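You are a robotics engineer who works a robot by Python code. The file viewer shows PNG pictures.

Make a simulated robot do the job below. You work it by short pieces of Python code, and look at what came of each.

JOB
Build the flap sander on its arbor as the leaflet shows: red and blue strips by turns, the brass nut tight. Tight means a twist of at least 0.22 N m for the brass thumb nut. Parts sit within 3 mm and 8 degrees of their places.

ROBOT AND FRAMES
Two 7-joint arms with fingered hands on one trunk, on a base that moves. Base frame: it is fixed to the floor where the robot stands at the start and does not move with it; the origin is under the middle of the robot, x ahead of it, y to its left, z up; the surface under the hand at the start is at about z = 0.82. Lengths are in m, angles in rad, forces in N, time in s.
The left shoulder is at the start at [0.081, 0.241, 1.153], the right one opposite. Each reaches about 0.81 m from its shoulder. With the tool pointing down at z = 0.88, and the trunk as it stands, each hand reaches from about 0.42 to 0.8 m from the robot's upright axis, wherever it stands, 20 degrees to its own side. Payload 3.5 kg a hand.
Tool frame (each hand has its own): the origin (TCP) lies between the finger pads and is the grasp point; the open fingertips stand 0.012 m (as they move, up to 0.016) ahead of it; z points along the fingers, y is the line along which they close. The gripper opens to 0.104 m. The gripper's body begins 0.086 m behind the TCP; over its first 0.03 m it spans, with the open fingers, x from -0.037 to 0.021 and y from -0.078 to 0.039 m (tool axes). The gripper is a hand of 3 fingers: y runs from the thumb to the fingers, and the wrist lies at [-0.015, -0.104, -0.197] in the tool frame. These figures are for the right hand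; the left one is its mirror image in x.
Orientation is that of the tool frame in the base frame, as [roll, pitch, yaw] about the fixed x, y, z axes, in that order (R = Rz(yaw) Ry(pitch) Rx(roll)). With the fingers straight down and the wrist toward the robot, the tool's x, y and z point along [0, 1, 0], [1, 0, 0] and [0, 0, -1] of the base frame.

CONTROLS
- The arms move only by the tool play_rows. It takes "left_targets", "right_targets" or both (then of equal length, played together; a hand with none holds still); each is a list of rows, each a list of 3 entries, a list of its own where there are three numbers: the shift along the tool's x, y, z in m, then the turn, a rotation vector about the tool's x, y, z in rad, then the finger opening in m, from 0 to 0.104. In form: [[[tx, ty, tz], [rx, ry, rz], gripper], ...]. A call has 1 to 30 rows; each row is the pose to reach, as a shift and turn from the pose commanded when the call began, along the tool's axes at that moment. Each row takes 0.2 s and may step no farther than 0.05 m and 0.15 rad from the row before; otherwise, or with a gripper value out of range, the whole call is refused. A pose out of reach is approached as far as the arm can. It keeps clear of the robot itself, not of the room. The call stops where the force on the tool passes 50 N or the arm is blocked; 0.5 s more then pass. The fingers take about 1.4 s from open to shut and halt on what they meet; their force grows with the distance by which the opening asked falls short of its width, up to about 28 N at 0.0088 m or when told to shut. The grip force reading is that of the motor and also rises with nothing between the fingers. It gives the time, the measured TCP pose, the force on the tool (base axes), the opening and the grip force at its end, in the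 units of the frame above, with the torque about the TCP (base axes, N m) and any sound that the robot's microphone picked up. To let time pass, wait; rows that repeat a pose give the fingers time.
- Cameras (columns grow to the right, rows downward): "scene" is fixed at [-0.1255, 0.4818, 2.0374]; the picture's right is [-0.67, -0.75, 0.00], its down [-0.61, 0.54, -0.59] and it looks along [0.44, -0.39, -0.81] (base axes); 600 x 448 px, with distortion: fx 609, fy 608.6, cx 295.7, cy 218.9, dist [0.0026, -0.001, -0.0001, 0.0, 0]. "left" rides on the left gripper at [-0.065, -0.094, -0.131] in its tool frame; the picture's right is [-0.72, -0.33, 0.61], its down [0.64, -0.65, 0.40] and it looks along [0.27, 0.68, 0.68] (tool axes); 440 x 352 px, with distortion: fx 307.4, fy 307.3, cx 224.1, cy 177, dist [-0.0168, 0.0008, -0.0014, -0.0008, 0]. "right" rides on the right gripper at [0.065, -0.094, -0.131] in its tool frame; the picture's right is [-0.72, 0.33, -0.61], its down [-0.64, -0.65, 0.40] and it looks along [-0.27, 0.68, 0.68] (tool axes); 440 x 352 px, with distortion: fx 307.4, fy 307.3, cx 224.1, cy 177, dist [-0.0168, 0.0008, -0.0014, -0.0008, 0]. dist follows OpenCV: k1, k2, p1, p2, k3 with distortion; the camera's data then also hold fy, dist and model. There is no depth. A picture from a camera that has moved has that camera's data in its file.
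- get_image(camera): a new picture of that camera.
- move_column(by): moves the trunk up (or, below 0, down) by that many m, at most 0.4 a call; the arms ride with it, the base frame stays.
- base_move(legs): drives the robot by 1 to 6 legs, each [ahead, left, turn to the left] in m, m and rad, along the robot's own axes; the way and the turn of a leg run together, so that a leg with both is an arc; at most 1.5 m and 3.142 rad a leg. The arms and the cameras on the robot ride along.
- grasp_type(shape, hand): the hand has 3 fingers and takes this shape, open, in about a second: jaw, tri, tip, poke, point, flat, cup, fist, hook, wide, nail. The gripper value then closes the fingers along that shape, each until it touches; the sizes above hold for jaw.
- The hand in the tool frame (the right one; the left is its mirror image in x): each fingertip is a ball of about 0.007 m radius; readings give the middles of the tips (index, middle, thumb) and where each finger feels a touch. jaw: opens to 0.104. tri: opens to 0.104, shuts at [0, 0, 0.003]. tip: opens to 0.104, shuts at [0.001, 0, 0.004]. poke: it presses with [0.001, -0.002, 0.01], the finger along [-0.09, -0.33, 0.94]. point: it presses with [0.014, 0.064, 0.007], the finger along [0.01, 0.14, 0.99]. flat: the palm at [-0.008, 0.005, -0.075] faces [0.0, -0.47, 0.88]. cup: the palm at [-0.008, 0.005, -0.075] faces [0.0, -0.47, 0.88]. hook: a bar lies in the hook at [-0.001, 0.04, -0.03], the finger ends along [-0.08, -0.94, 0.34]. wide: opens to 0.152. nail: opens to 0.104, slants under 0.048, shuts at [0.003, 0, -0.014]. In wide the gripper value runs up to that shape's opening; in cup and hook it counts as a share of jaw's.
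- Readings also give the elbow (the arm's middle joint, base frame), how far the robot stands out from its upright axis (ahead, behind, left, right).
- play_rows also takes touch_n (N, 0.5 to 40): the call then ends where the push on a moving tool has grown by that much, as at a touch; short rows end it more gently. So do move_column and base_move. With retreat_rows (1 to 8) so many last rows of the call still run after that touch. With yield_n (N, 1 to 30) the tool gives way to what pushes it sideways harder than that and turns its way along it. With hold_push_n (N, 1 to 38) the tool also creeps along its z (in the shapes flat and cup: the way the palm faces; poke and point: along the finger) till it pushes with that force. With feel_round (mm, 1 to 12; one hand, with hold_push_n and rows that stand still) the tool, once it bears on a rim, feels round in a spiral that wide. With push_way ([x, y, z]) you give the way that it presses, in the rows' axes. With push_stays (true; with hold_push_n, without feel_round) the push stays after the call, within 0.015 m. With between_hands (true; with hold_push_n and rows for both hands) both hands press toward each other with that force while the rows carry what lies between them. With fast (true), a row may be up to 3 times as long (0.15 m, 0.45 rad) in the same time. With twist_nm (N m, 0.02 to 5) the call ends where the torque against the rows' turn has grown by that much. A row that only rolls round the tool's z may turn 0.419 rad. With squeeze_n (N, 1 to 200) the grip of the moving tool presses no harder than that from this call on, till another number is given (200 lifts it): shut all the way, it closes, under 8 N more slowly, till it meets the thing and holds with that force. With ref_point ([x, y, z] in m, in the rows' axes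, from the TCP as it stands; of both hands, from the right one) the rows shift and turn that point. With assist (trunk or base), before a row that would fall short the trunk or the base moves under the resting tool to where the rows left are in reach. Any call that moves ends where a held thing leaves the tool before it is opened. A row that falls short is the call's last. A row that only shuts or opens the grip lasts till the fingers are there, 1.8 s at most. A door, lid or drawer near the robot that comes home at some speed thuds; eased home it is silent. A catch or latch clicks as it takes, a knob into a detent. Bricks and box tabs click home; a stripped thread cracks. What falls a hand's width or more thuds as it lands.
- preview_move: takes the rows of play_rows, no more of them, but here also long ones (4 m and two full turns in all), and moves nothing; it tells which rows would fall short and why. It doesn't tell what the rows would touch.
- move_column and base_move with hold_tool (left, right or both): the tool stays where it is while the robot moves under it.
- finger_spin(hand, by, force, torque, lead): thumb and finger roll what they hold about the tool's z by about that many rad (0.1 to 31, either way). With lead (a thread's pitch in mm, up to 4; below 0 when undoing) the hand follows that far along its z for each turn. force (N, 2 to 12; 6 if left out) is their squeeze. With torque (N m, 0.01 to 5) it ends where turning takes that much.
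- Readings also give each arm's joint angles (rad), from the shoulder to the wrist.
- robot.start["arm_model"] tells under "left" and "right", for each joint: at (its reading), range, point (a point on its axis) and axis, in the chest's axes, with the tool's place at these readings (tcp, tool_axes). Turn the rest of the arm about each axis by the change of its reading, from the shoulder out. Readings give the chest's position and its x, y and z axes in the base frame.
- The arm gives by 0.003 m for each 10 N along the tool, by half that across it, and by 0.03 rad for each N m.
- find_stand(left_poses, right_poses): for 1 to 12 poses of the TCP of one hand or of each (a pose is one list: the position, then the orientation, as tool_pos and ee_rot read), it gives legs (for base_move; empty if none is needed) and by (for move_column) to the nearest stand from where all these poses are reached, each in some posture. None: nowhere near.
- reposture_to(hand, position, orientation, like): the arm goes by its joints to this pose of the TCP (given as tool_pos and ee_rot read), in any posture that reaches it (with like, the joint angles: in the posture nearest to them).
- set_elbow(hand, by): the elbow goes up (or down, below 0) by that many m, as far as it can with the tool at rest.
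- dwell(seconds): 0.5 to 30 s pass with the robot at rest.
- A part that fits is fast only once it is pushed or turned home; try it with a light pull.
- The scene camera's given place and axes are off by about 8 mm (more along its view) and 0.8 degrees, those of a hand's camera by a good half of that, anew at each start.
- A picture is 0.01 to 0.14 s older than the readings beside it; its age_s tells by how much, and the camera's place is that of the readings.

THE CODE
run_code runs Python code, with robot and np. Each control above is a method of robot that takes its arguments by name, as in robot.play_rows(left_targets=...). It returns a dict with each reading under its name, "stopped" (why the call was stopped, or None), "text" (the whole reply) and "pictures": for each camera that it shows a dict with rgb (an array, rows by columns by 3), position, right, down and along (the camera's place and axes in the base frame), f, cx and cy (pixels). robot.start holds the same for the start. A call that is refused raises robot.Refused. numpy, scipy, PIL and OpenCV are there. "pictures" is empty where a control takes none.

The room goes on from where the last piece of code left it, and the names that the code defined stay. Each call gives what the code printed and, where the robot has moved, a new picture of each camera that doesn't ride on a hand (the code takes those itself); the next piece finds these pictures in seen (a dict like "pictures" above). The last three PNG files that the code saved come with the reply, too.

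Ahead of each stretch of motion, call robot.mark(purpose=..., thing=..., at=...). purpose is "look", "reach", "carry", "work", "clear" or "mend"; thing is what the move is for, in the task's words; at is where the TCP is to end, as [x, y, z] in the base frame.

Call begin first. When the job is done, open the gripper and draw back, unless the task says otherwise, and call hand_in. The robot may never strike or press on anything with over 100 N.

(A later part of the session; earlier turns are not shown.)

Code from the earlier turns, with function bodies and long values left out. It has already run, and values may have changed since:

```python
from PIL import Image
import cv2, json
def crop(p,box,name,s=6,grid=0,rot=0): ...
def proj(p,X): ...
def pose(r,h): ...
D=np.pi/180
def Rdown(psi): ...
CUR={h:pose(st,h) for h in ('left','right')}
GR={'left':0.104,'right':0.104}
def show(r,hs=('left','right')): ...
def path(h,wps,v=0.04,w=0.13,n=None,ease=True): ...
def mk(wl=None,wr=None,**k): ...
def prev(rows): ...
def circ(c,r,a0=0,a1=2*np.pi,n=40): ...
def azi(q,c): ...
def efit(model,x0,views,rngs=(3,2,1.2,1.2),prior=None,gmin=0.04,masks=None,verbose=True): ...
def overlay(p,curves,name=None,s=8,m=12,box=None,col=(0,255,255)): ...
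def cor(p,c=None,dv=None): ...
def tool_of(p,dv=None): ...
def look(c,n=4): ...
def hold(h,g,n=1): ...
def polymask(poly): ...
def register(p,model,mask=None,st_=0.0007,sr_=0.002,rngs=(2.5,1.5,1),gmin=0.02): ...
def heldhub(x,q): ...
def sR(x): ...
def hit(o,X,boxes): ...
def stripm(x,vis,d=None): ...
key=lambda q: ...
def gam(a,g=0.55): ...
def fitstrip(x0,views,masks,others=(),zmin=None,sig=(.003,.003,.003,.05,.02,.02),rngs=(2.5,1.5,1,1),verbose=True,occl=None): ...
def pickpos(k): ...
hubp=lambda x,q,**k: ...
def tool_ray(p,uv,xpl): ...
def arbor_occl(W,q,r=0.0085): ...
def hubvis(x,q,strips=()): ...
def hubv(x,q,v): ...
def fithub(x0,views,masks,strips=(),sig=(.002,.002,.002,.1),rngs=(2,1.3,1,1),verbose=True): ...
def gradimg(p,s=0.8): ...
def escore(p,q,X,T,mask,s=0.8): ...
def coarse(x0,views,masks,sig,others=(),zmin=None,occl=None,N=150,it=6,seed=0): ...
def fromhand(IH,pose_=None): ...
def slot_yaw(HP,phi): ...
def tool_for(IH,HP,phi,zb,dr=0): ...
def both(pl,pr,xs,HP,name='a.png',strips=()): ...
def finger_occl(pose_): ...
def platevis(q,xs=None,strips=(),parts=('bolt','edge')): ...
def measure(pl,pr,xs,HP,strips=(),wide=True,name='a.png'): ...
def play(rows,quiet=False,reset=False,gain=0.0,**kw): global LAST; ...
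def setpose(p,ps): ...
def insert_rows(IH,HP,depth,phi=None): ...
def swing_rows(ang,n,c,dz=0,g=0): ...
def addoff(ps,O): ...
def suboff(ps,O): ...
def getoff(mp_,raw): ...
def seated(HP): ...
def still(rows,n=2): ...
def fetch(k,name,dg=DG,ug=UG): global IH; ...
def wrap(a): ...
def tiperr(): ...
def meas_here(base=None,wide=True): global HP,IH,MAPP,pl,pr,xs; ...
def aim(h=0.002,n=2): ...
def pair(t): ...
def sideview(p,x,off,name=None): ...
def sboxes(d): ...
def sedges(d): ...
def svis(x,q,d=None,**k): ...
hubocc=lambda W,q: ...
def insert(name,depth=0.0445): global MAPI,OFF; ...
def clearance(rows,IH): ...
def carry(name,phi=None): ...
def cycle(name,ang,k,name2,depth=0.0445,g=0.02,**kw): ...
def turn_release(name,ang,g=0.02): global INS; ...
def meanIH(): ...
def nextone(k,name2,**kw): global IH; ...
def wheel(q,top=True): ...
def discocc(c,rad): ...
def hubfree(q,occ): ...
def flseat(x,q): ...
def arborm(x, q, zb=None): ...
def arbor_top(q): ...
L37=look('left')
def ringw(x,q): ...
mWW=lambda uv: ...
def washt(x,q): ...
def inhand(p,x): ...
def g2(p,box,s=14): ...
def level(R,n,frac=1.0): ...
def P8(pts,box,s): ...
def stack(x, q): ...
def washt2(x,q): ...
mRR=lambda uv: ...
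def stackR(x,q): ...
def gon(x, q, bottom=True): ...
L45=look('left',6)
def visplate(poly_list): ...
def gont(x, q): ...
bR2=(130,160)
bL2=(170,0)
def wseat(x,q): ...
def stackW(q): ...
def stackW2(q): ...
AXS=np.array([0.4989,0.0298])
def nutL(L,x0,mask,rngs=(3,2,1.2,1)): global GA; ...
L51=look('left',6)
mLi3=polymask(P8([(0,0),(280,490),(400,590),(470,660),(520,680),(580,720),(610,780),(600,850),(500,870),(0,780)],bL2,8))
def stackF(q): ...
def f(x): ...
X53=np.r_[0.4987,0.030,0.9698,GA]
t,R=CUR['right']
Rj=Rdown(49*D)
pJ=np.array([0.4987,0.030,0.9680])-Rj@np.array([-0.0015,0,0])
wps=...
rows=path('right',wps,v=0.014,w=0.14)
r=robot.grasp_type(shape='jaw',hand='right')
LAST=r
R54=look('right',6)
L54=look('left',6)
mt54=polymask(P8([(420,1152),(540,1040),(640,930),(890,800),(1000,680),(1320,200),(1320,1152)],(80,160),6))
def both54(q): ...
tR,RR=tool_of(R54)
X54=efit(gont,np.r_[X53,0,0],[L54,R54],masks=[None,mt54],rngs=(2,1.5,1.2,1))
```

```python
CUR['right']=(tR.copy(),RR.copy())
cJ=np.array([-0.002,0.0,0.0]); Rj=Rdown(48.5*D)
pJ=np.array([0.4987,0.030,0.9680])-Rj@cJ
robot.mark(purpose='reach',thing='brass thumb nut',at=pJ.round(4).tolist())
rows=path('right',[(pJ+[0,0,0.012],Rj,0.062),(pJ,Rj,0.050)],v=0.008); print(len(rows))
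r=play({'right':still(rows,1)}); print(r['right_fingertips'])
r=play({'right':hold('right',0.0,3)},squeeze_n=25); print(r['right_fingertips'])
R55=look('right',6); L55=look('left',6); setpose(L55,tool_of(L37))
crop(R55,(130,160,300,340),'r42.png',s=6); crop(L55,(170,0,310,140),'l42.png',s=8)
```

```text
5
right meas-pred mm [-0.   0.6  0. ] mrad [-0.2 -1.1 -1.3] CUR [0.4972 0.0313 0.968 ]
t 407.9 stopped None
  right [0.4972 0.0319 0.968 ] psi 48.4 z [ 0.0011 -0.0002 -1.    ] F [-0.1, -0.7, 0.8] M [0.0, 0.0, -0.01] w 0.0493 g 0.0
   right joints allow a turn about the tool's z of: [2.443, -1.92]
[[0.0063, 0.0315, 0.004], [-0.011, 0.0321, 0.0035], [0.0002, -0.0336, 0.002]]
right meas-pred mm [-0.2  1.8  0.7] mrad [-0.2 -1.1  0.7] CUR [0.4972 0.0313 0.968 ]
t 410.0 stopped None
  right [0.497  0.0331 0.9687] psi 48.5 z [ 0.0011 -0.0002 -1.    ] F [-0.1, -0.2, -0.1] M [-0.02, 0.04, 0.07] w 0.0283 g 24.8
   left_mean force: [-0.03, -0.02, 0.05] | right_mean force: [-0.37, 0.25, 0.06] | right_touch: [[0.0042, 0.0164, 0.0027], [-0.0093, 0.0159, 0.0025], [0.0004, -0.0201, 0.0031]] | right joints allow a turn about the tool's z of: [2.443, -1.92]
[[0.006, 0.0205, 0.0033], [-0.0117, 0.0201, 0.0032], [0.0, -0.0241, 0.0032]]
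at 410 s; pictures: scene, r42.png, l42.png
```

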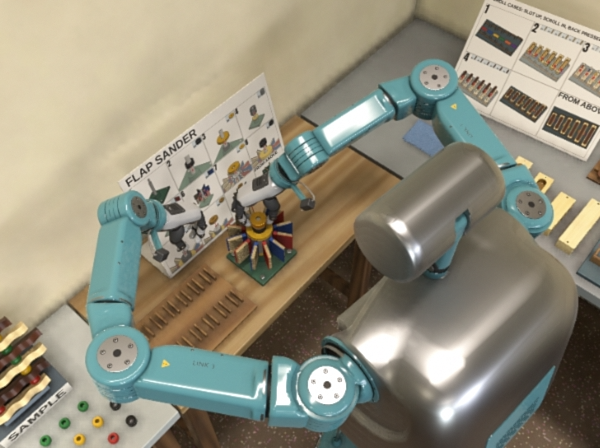

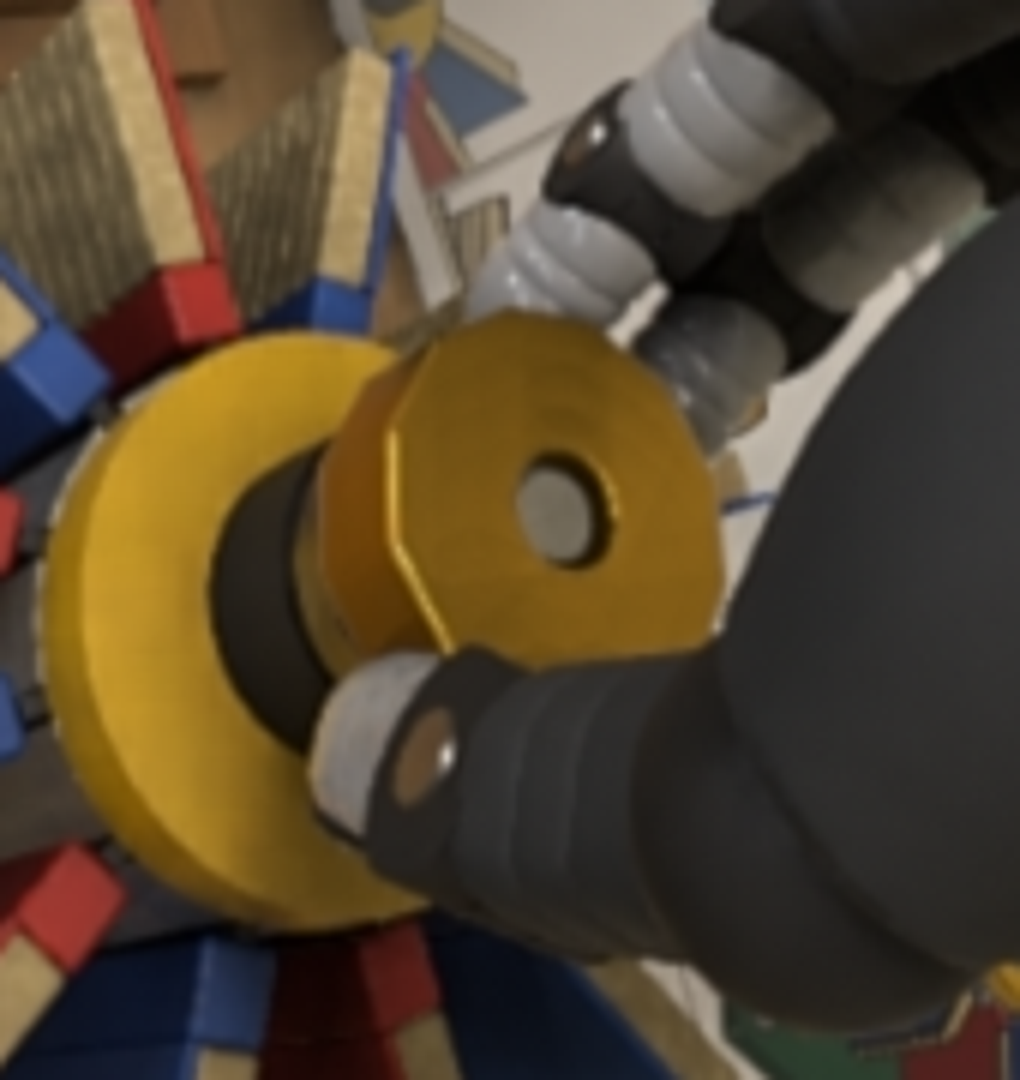

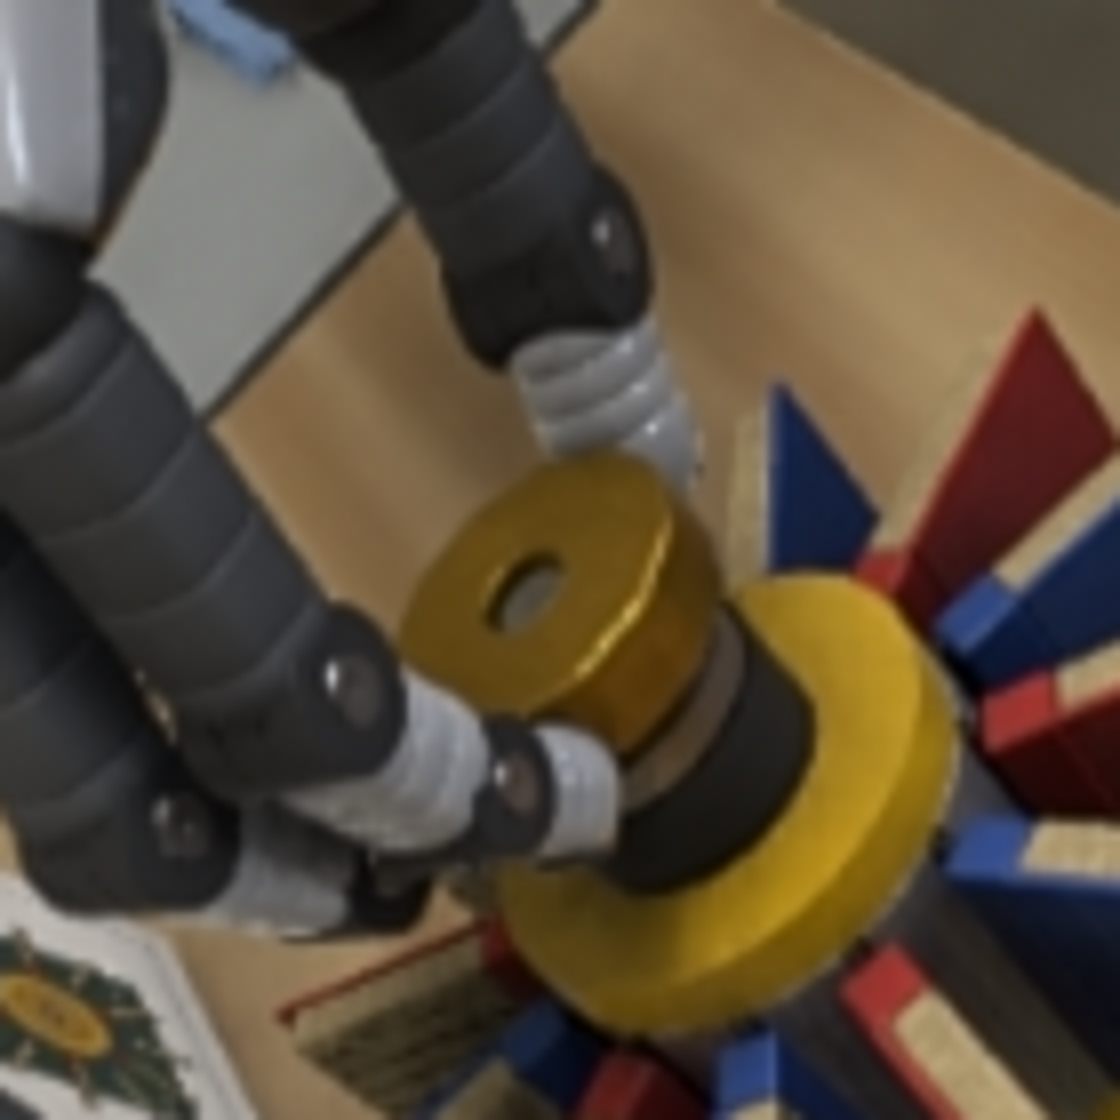

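```python
robot.mark(purpose='work',thing='brass thumb nut',at=pJ.round(4).tolist())
rows=[[[0,0,0.0003*0.03*(i+1)],[0,0,0.03*(i+1)],0.0] for i in range(30)]
r=robot.play_rows(right_targets=rows,twist_nm=0.3,ref_point=[-0.002,-0.0008,0]); LAST=r; CUR['right']=pose(r,'right')
show(r,('right',)); print(r['right_fingertips'])
R56=look('right',4); L56=look('left',4); setpose(L56,tool_of(L37))
crop(R56,(130,160,300,340),'r42.png',s=6); crop(L56,(170,0,310,140),'l42.png',s=8)
```

```text
t 413.9 stopped stopped in row 10 (right hand): the torque grew by the amount asked; the commanded pose is now the measured one
  right [0.4986 0.0321 0.9683] psi 33.6 z [ 0.0034 -0.0062 -1.    ] F [1.2, -1.0, 0.4] M [0.01, 0.04, 0.32] w 0.0279 g 24.9
   right_touch: [[0.0067, 0.0154, 0.0035], [-0.0093, 0.015, 0.0024], [-0.0009, -0.0201, 0.0018]] | right joints allow a turn about the tool's z of: [2.269, -2.269] | stopped in row 10 (right hand): the torque grew by the amount asked; the commanded pose is now the measured one
[[0.0072, 0.0202, 0.0033], [-0.0117, 0.0201, 0.0032], [-0.0027, -0.0236, 0.0024]]
at 414 s; pictures: scene, r42.png, l42.png
```

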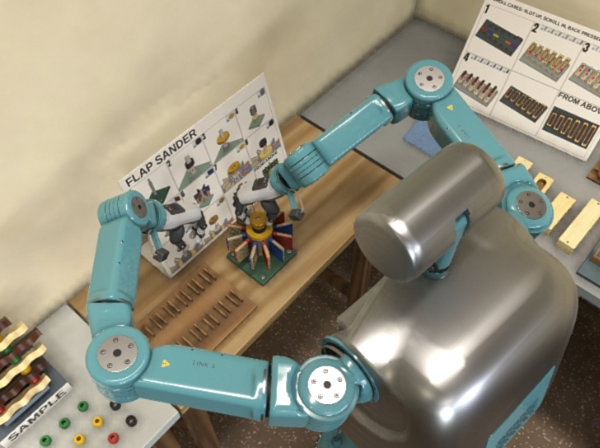

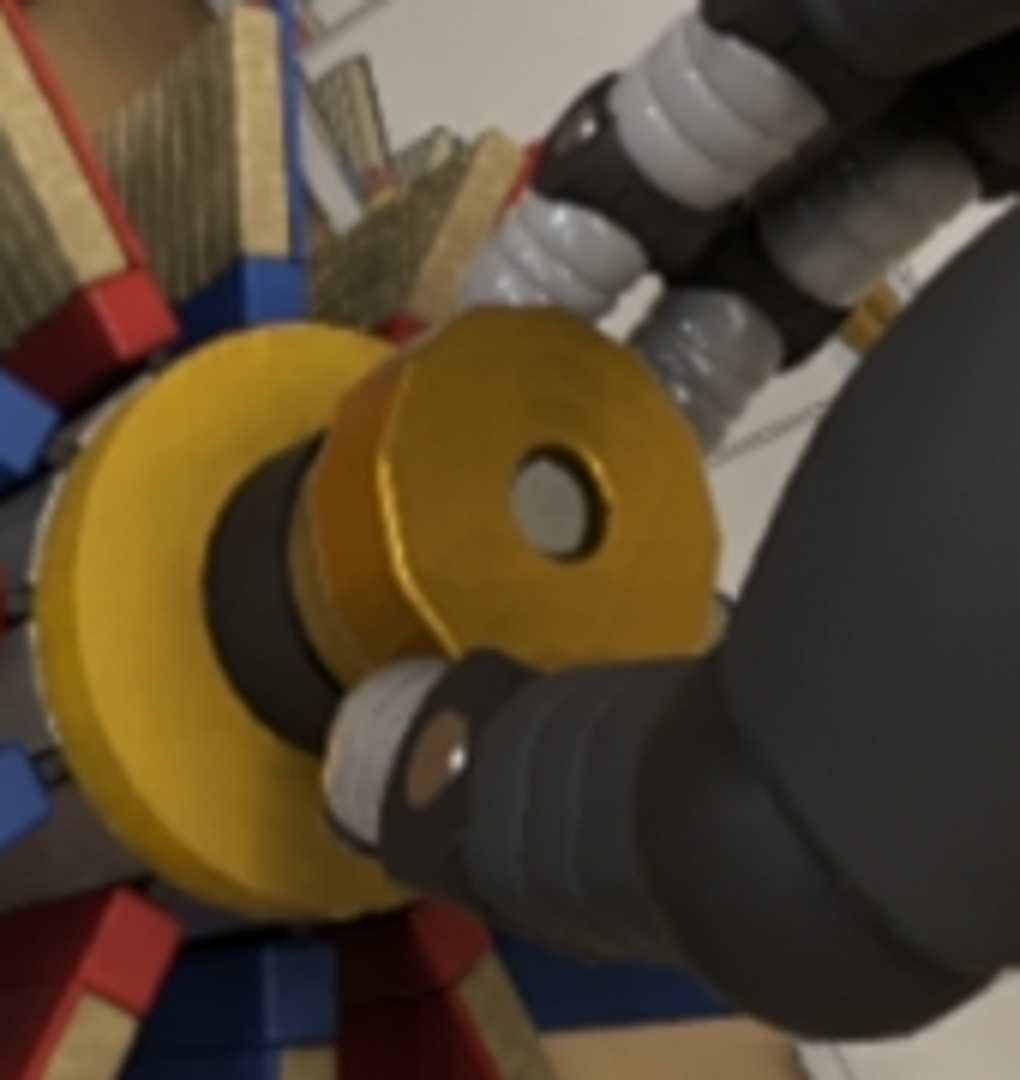

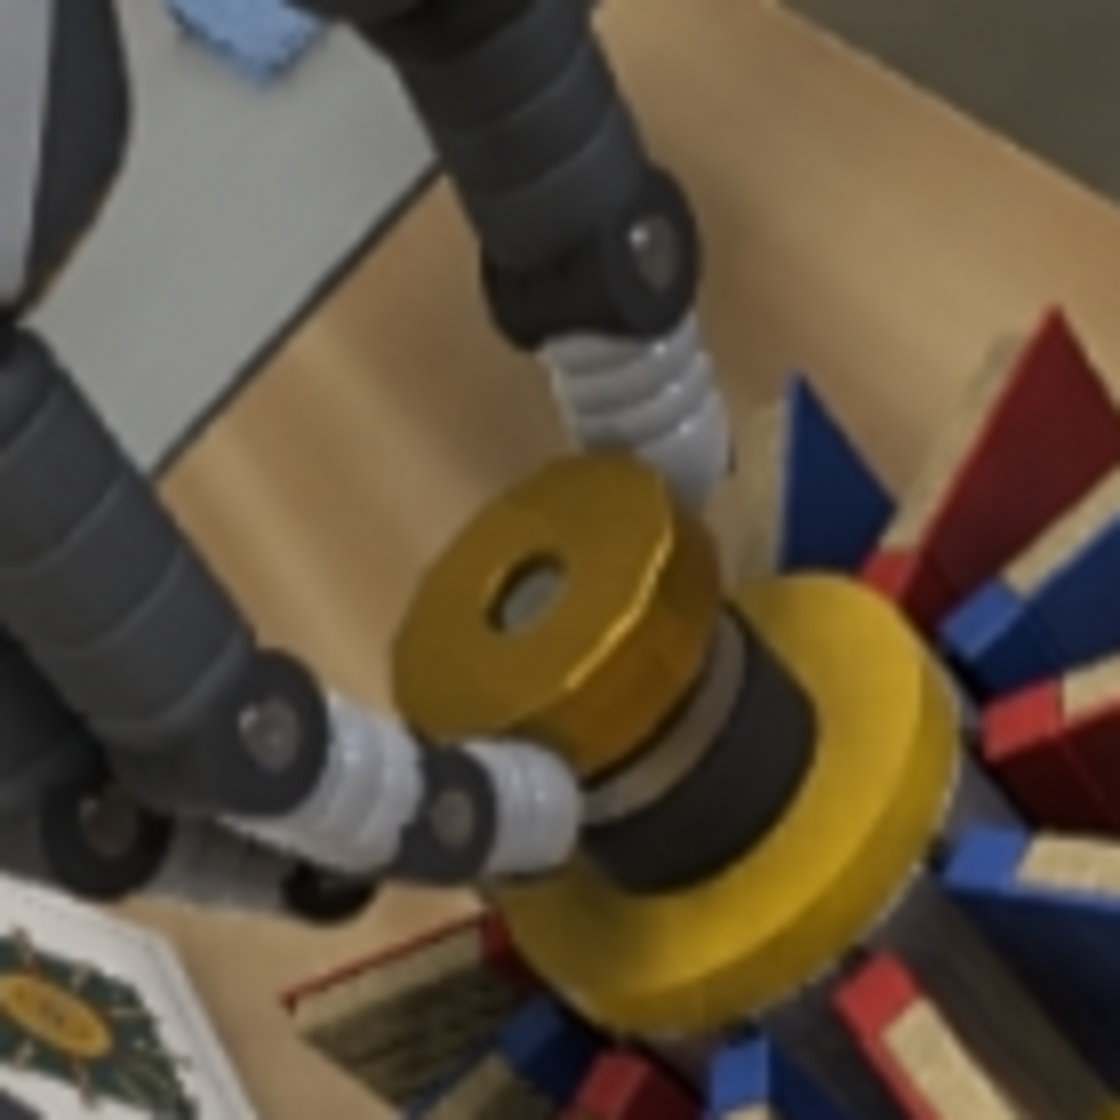

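```python
mLj=polymask(P8([(0,300),(260,640),(340,685),(420,730),(540,735),(590,790),(585,860),(480,890),(300,930),(0,900)],bL2,8))
mLtb=polymask(P8([(530,340),(700,300),(740,470),(700,520),(640,450),(570,455)],bL2,8))
mRj=polymask(P8([(315,790),(330,700),(400,650),(490,640),(540,660),(700,645),(730,560),(1020,200),(1020,1080),(560,1000),(370,900)],bR2,6))
mRj0=polymask(P8([(300,790),(315,700),(385,645),(480,635),(530,655),(700,645),(730,560),(1020,200),(1020,1080),(560,1000),(350,900)],bR2,6))
for nm,Rv,mm,a0 in (('before',R55,mRj0,3*D),('after',R56,mRj,-5*D)):
    Rv['dv']=np.zeros(6); GA=a0
    x=efit(gont,np.r_[0.4987,0.030,0.9698,a0,0,0],[Rv],masks=[mm],rngs=(3,3,2,1.2,1),prior=lambda x:np.r_[(x[2]-0.9698)/0.0005,x[4:]/0.005]); print(nm,x[3]/D)
mnutL=polymask(P8([(380,660),(470,500),(600,440),(680,470),(730,600),(690,720),(560,810),(480,800)],bL2,8))
for nm,L,mm in (('L45',L45,None),('L51',L51,mLi3),('L54',L54,None),('L56',L56,mLj)):
    x=efit(lambda x,q:[circ([0.4988,0.0296,x[0]],0.0292,azi(q,AXS)-1.9,azi(q,AXS)+2.3,60),circ([0.4987,0.0296,x[1]],0.0159,azi(q,AXS)-1.0,azi(q,AXS)+1.3,20),circ([0.4992,0.0296,x[2]],0.015,azi(q,AXS)-0.6,azi(q,AXS)+1.3,20)],[0.935,0.935,0.9487],[L],masks=[(lambda uv,mm=mm:mnutL(uv)*(mm(uv) if mm else 1))],rngs=(1.5,1),gmin=0.02,verbose=False)
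    print(nm,np.round(x*1e3,2))
def g3(p,box,s=6): return np.array(Image.fromarray(p['rgb']).crop(box).resize(((box[2]-box[0])*s,(box[3]-box[1])*s),Image.BICUBIC))
b=(195,25,385,205)
Image.fromarray(np.hstack([g3(L45,b,5),g3(L56,b,5)])).save('cmp.png')
```

```text
fit [ 0.4988  0.0312  0.9717  0.0422 -0.0001 -0.0007] n 69 mad 0.12
before 2.4182844138724757
fit [ 0.4992  0.0306  0.9716 -0.0427 -0.0003 -0.0005] n 69 mad 0.14
after -2.4466432244954794
L45 [934.88 934.87 948.67]
L51 [935.02 934.95 948.89]
L54 [934.72 934.7  948.56]
L56 [934.56 934.46 948.4 ]
at 414 s; pictures: cmp.png
```

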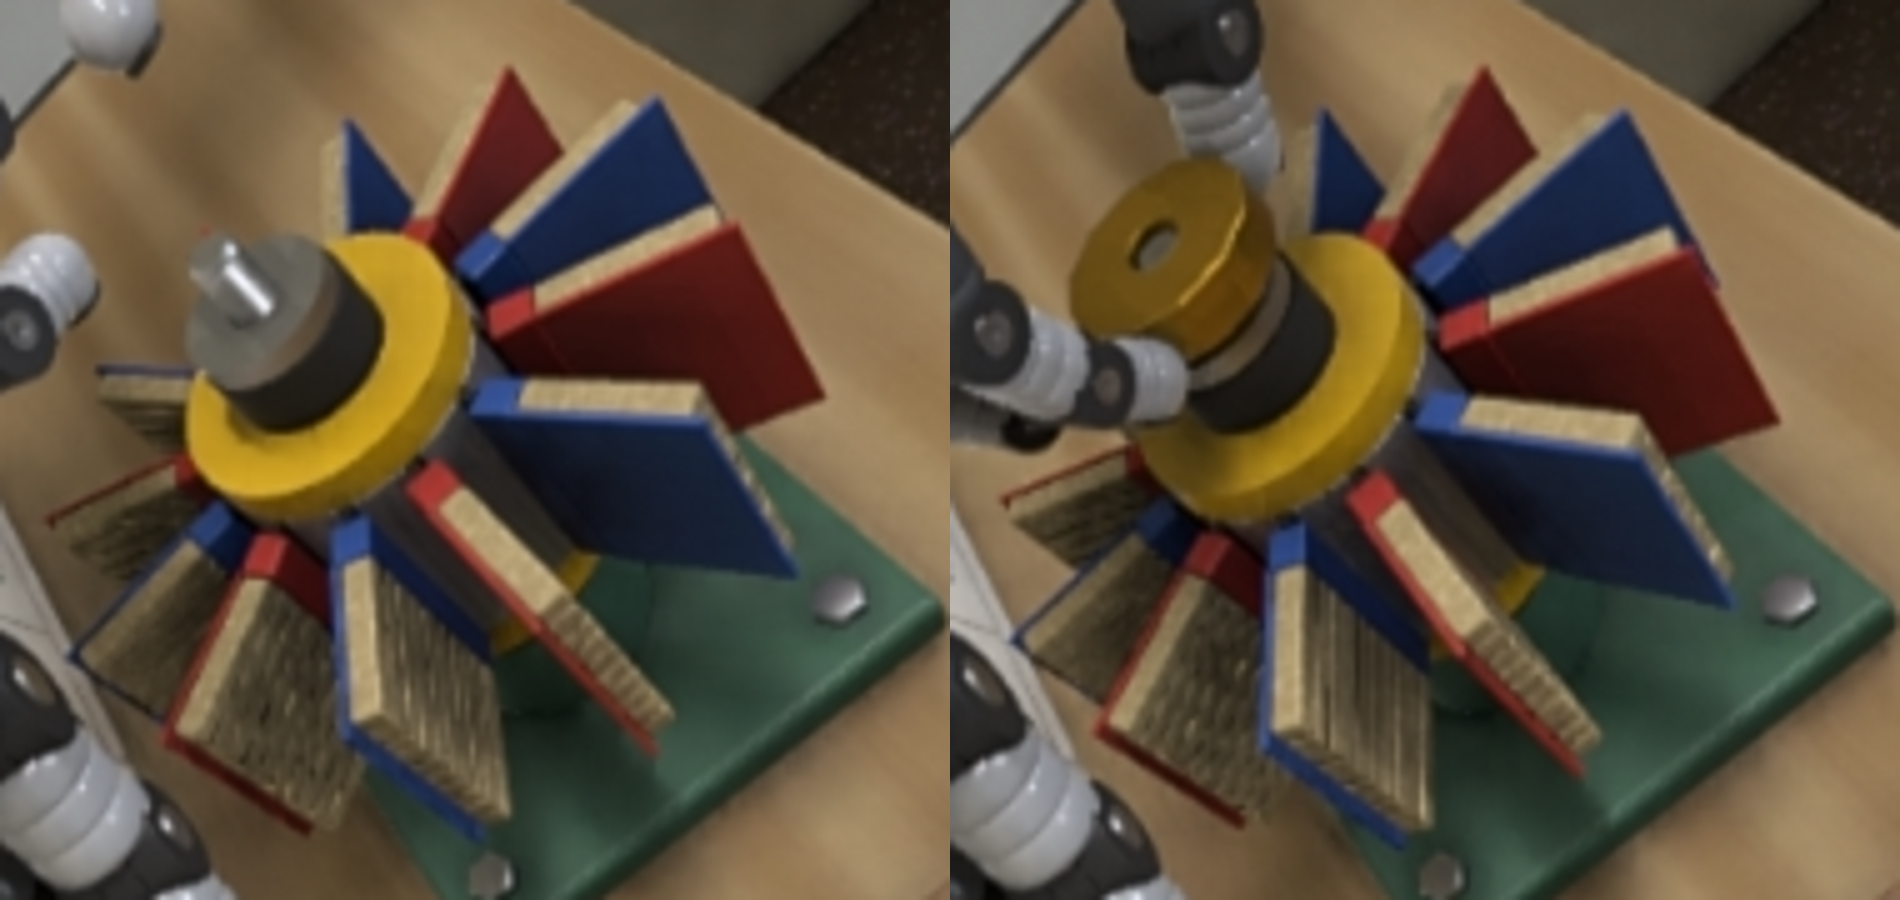

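```python
robot.mark(purpose='work',thing='brass thumb nut',at=pJ.round(4).tolist())
rows=[[[0,0,0],[0,0,0.02*(i+1)],0.0] for i in range(4)]
r=robot.play_rows(right_targets=rows,twist_nm=0.12,ref_point=[-0.0015,-0.0008,0]); LAST=r; CUR['right']=pose(r,'right')
show(r,('right',)); print(r['right_fingertips'])
```

```text
t 415.2 stopped None
  right [0.4988 0.0319 0.9683] psi 29.2 z [ 0.0044 -0.0067 -1.    ] F [1.8, -3.2, 0.8] M [-0.01, -0.02, 0.41] w 0.0275 g 24.9
   right_touch: [[0.0062, 0.0161, 0.0031], [-0.0088, 0.0152, 0.0045], [0.0004, -0.02, 0.0028]] | right joints allow a turn about the tool's z of: [2.094, -2.269]
[[0.0072, 0.0202, 0.0033], [-0.0113, 0.0205, 0.0039], [-0.0014, -0.0239, 0.0037]]
at 415 s; pictures: scene
```

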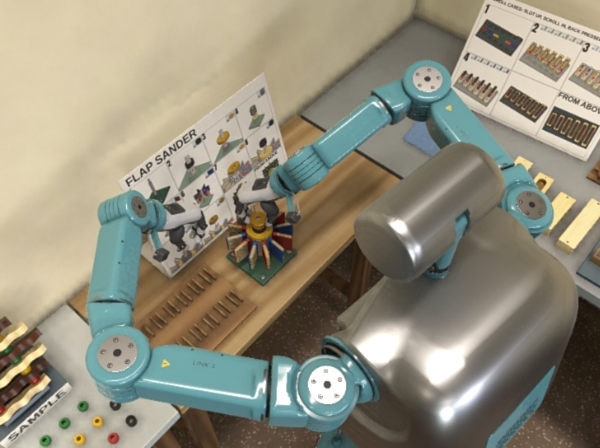

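```python
GR['right']=0.0
p0=CUR['right'][0].copy()
robot.mark(purpose='clear',thing='brass thumb nut',at=[0.47,-0.16,1.04])
r=play({'right':hold('right',0.062,1)},quiet=True); show(r,('right',))
rows=path('right',[(p0+[0,0,0.02],None,0.075),(p0+[0.002,-0.012,0.05],Rdown(32*D),0.09)],v=0.018)
r=play({'right':rows})
R57=look('right',6); L57=look('left',6); setpose(L57,tool_of(L37))
crop(R57,(20,140,260,352),'r57.png',s=6); crop(L57,(195,25,395,230),'l57.png',s=6)
```

```text
t 416.8 stopped None
  right [0.4978 0.0318 0.9691] psi 28.7 z [ 0.0019 -0.0047 -1.    ] F [-1.1, 0.3, 0.2] M [0.0, -0.01, 0.03] w 0.0612 g 0.1
   left_mean force: [-0.09, 0.04, 0.05] | right_mean force: [0.62, -0.66, 0.24] | right joints allow a turn about the tool's z of: [2.094, -2.269]
right meas-pred mm [-0.9  2.  -0.7] mrad [-0.5  2.7 -9.3] CUR [0.5008 0.0199 1.0183]
t 418.1 stopped None
  right [0.4999 0.0219 1.0176] psi 31.5 z [-0.0027 -0.0005 -1.    ] F [-0.1, -0.7, 0.2] M [0.02, -0.01, 0.0] w 0.0903 g 0.1
   right joints allow a turn about the tool's z of: [2.269, -2.269]
at 418 s; pictures: scene, r57.png, l57.png
```

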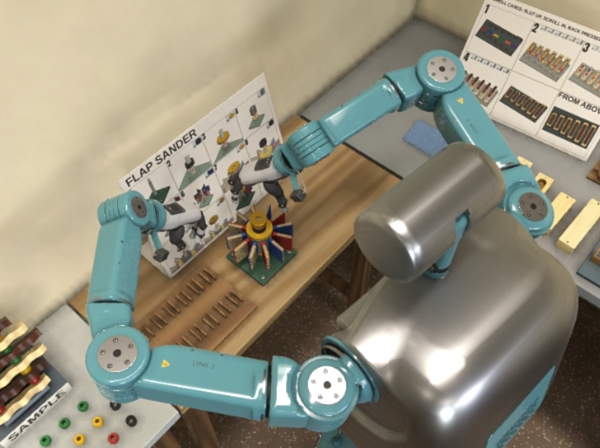

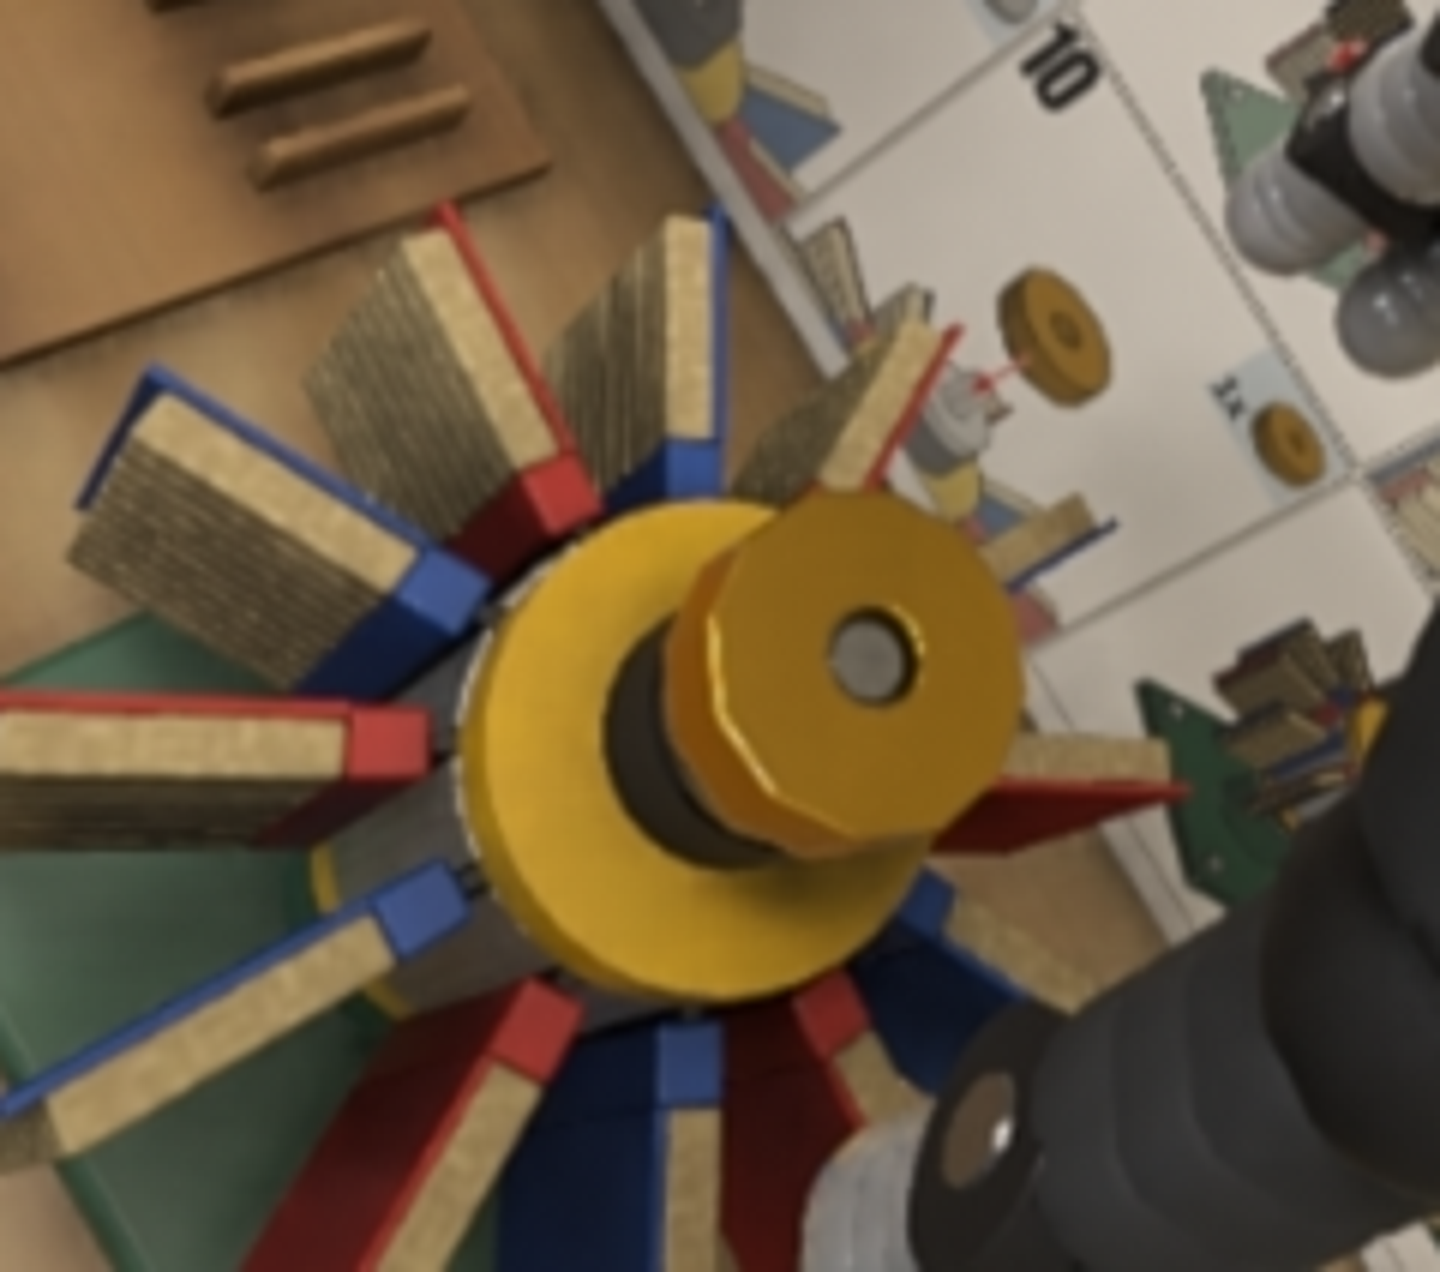

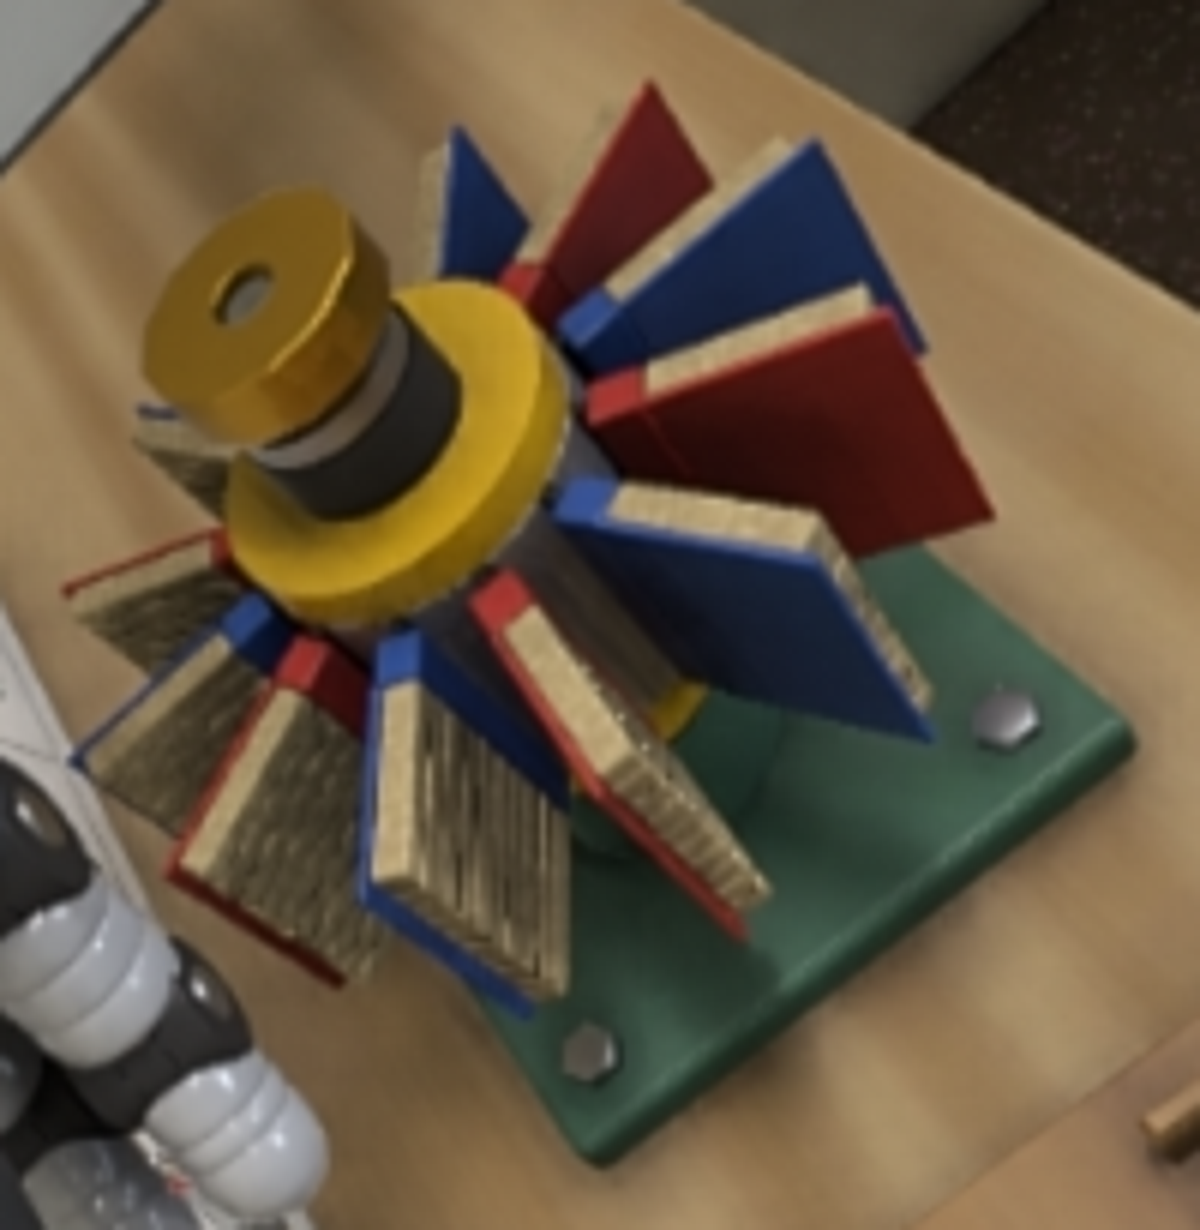

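```python
R57['dv']=np.zeros(6); GA=-5*D
x=efit(gont,np.r_[0.4987,0.030,0.9698,GA,0,0],[R57],rngs=(3,3,2,1.2,1),prior=lambda x:np.r_[(x[2]-0.9698)/0.0005,x[4:]/0.005]); print('nut',x[3]/D)
setpose(R57,(tool_of(R57)[0]+np.array([0.4987,0.030,0.9696])-x[:3],tool_of(R57)[1]))
def topview(p,z=0.925,half=0.09,n=900):
    q=cor(p); g=np.linspace(-half,half,n); A,B=np.meshgrid(g,g)
    X=np.c_[0.4987-B.ravel(),0.0298-A.ravel(),np.full(n*n,z)]
    uv=proj(q,X).astype(np.float32); im=cv2.remap(p['rgb'],uv[:,0].reshape(n,n),uv[:,1].reshape(n,n),cv2.INTER_CUBIC)
    for k in range(12):
        a=(5.5+30*k)*D
        for rr in np.arange(0.032,0.08,0.004):
            cv2.circle(im,(int(n/2-rr*np.sin(a)/half*n/2),int(n/2-rr*np.cos(a)/half*n/2)),2,(0,255,255),-1)
    return im
Image.fromarray(np.hstack([topview(R57),topview(L57)])).save('top.png')
rowsB=mk(wl=[([0.49,0.235,1.04],Rdown(-70*D),0.09)],wr=[([0.465,-0.17,1.05],Rdown(40*D),0.10)],v=0.03)
print(len(rowsB['left'])); _=prev(rowsB)
```

```text
fit [ 0.4993  0.0314  0.9699 -0.0934 -0.0003  0.    ] n 93 mad 0.20
nut -5.3493697910558105
8
every row is in reach
left fingertips at the last pose, as now bent (base frame): [[0.488, 0.218, 1.037], [0.504, 0.224, 1.037], [0.484, 0.248, 1.038]]
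right fingertips at the last pose, as now bent (base frame): [[0.499, -0.132, 1.046], [0.51, -0.145, 1.046], [0.421, -0.203, 1.047]]
at 418 s; pictures: scene, top.png
```

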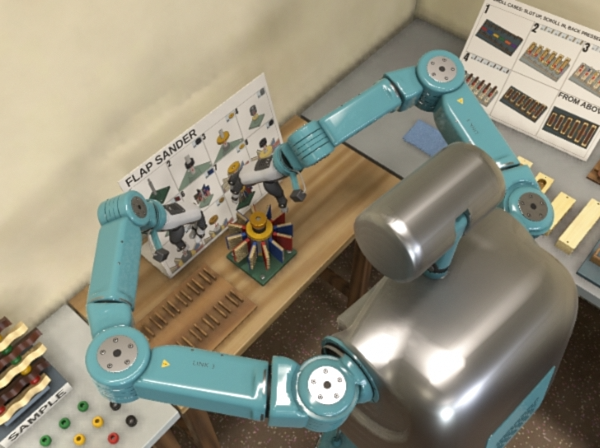

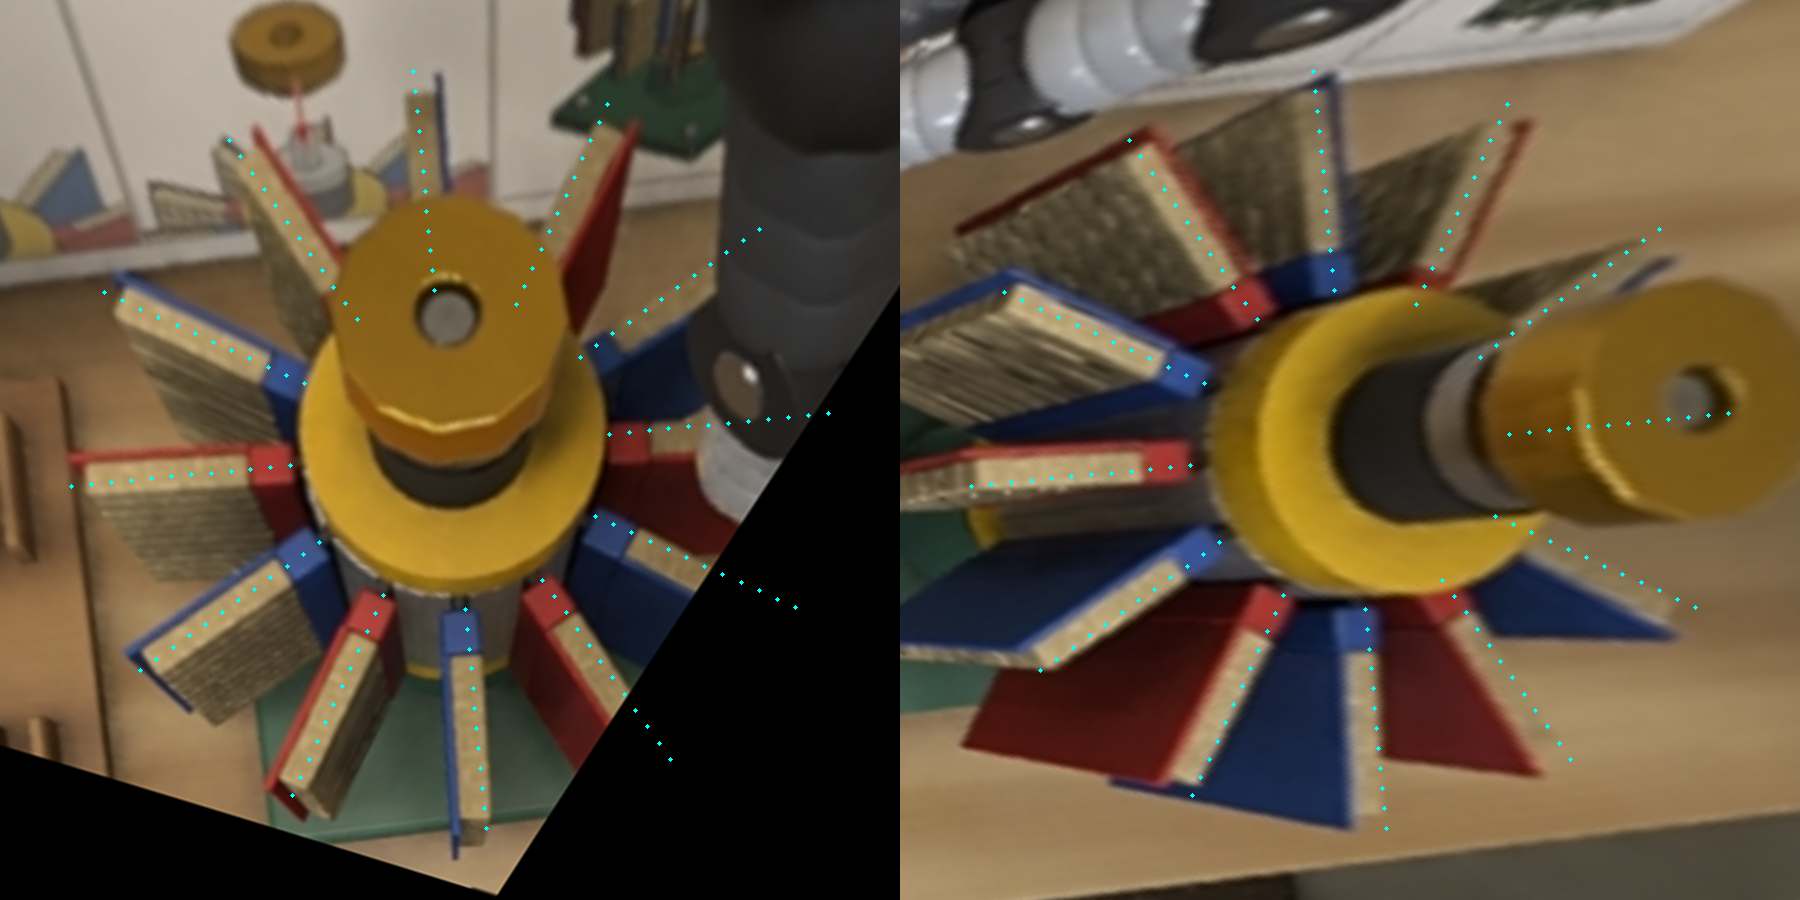

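```python
robot.mark(purpose='clear',thing='flap sander',at=[0.465,-0.17,1.05])
r=play(rowsB)
S58=look('scene',6); R58=look('right',4); L58=look('left',4)
s0=robot.start['pictures']['scene']
Image.fromarray(np.hstack([g3(s0,(0,0,600,448),1),g3(S58,(0,0,600,448),1)])).resize((1800,672),Image.LANCZOS).save('cmp.png')
Image.fromarray(np.hstack([g3(s0,(110,60,410,380),3),g3(S58,(110,60,410,380),3)])).save('cmp2.png')
Image.fromarray(np.hstack([g3(L58,(0,0,440,352),2),g3(R58,(0,0,440,352),2)])).save('hands.png')
```

```text
left meas-pred mm [-1.7 -1.   2. ] mrad [-3.7 -0.3 -4.1] CUR [0.49  0.235 1.04 ]
right meas-pred mm [-3.5  1.8  0.4] mrad [ 1.7 -2.  -8.9] CUR [ 0.465 -0.17   1.05 ]
t 420.2 stopped None
  left [0.4883 0.234  1.042 ] psi -70.2 z [ 0.0003 -0.0037 -1.    ] F [0.2, 0.6, 0.8] M [0.03, 0.0, 0.0] w 0.0903 g 0.1
  right [ 0.4615 -0.1682  1.0504] psi 39.5 z [ 0.002   0.0016 -1.    ] F [-0.6, -0.6, 0.2] M [0.04, 0.02, 0.03] w 0.1011 g 0.1
   left joints allow a turn about the tool's z of: [2.443, -3.665] | right joints allow a turn about the tool's z of: [2.967, -3.316]
at 420 s; pictures: scene, cmp.png, cmp2.png, hands.png
```

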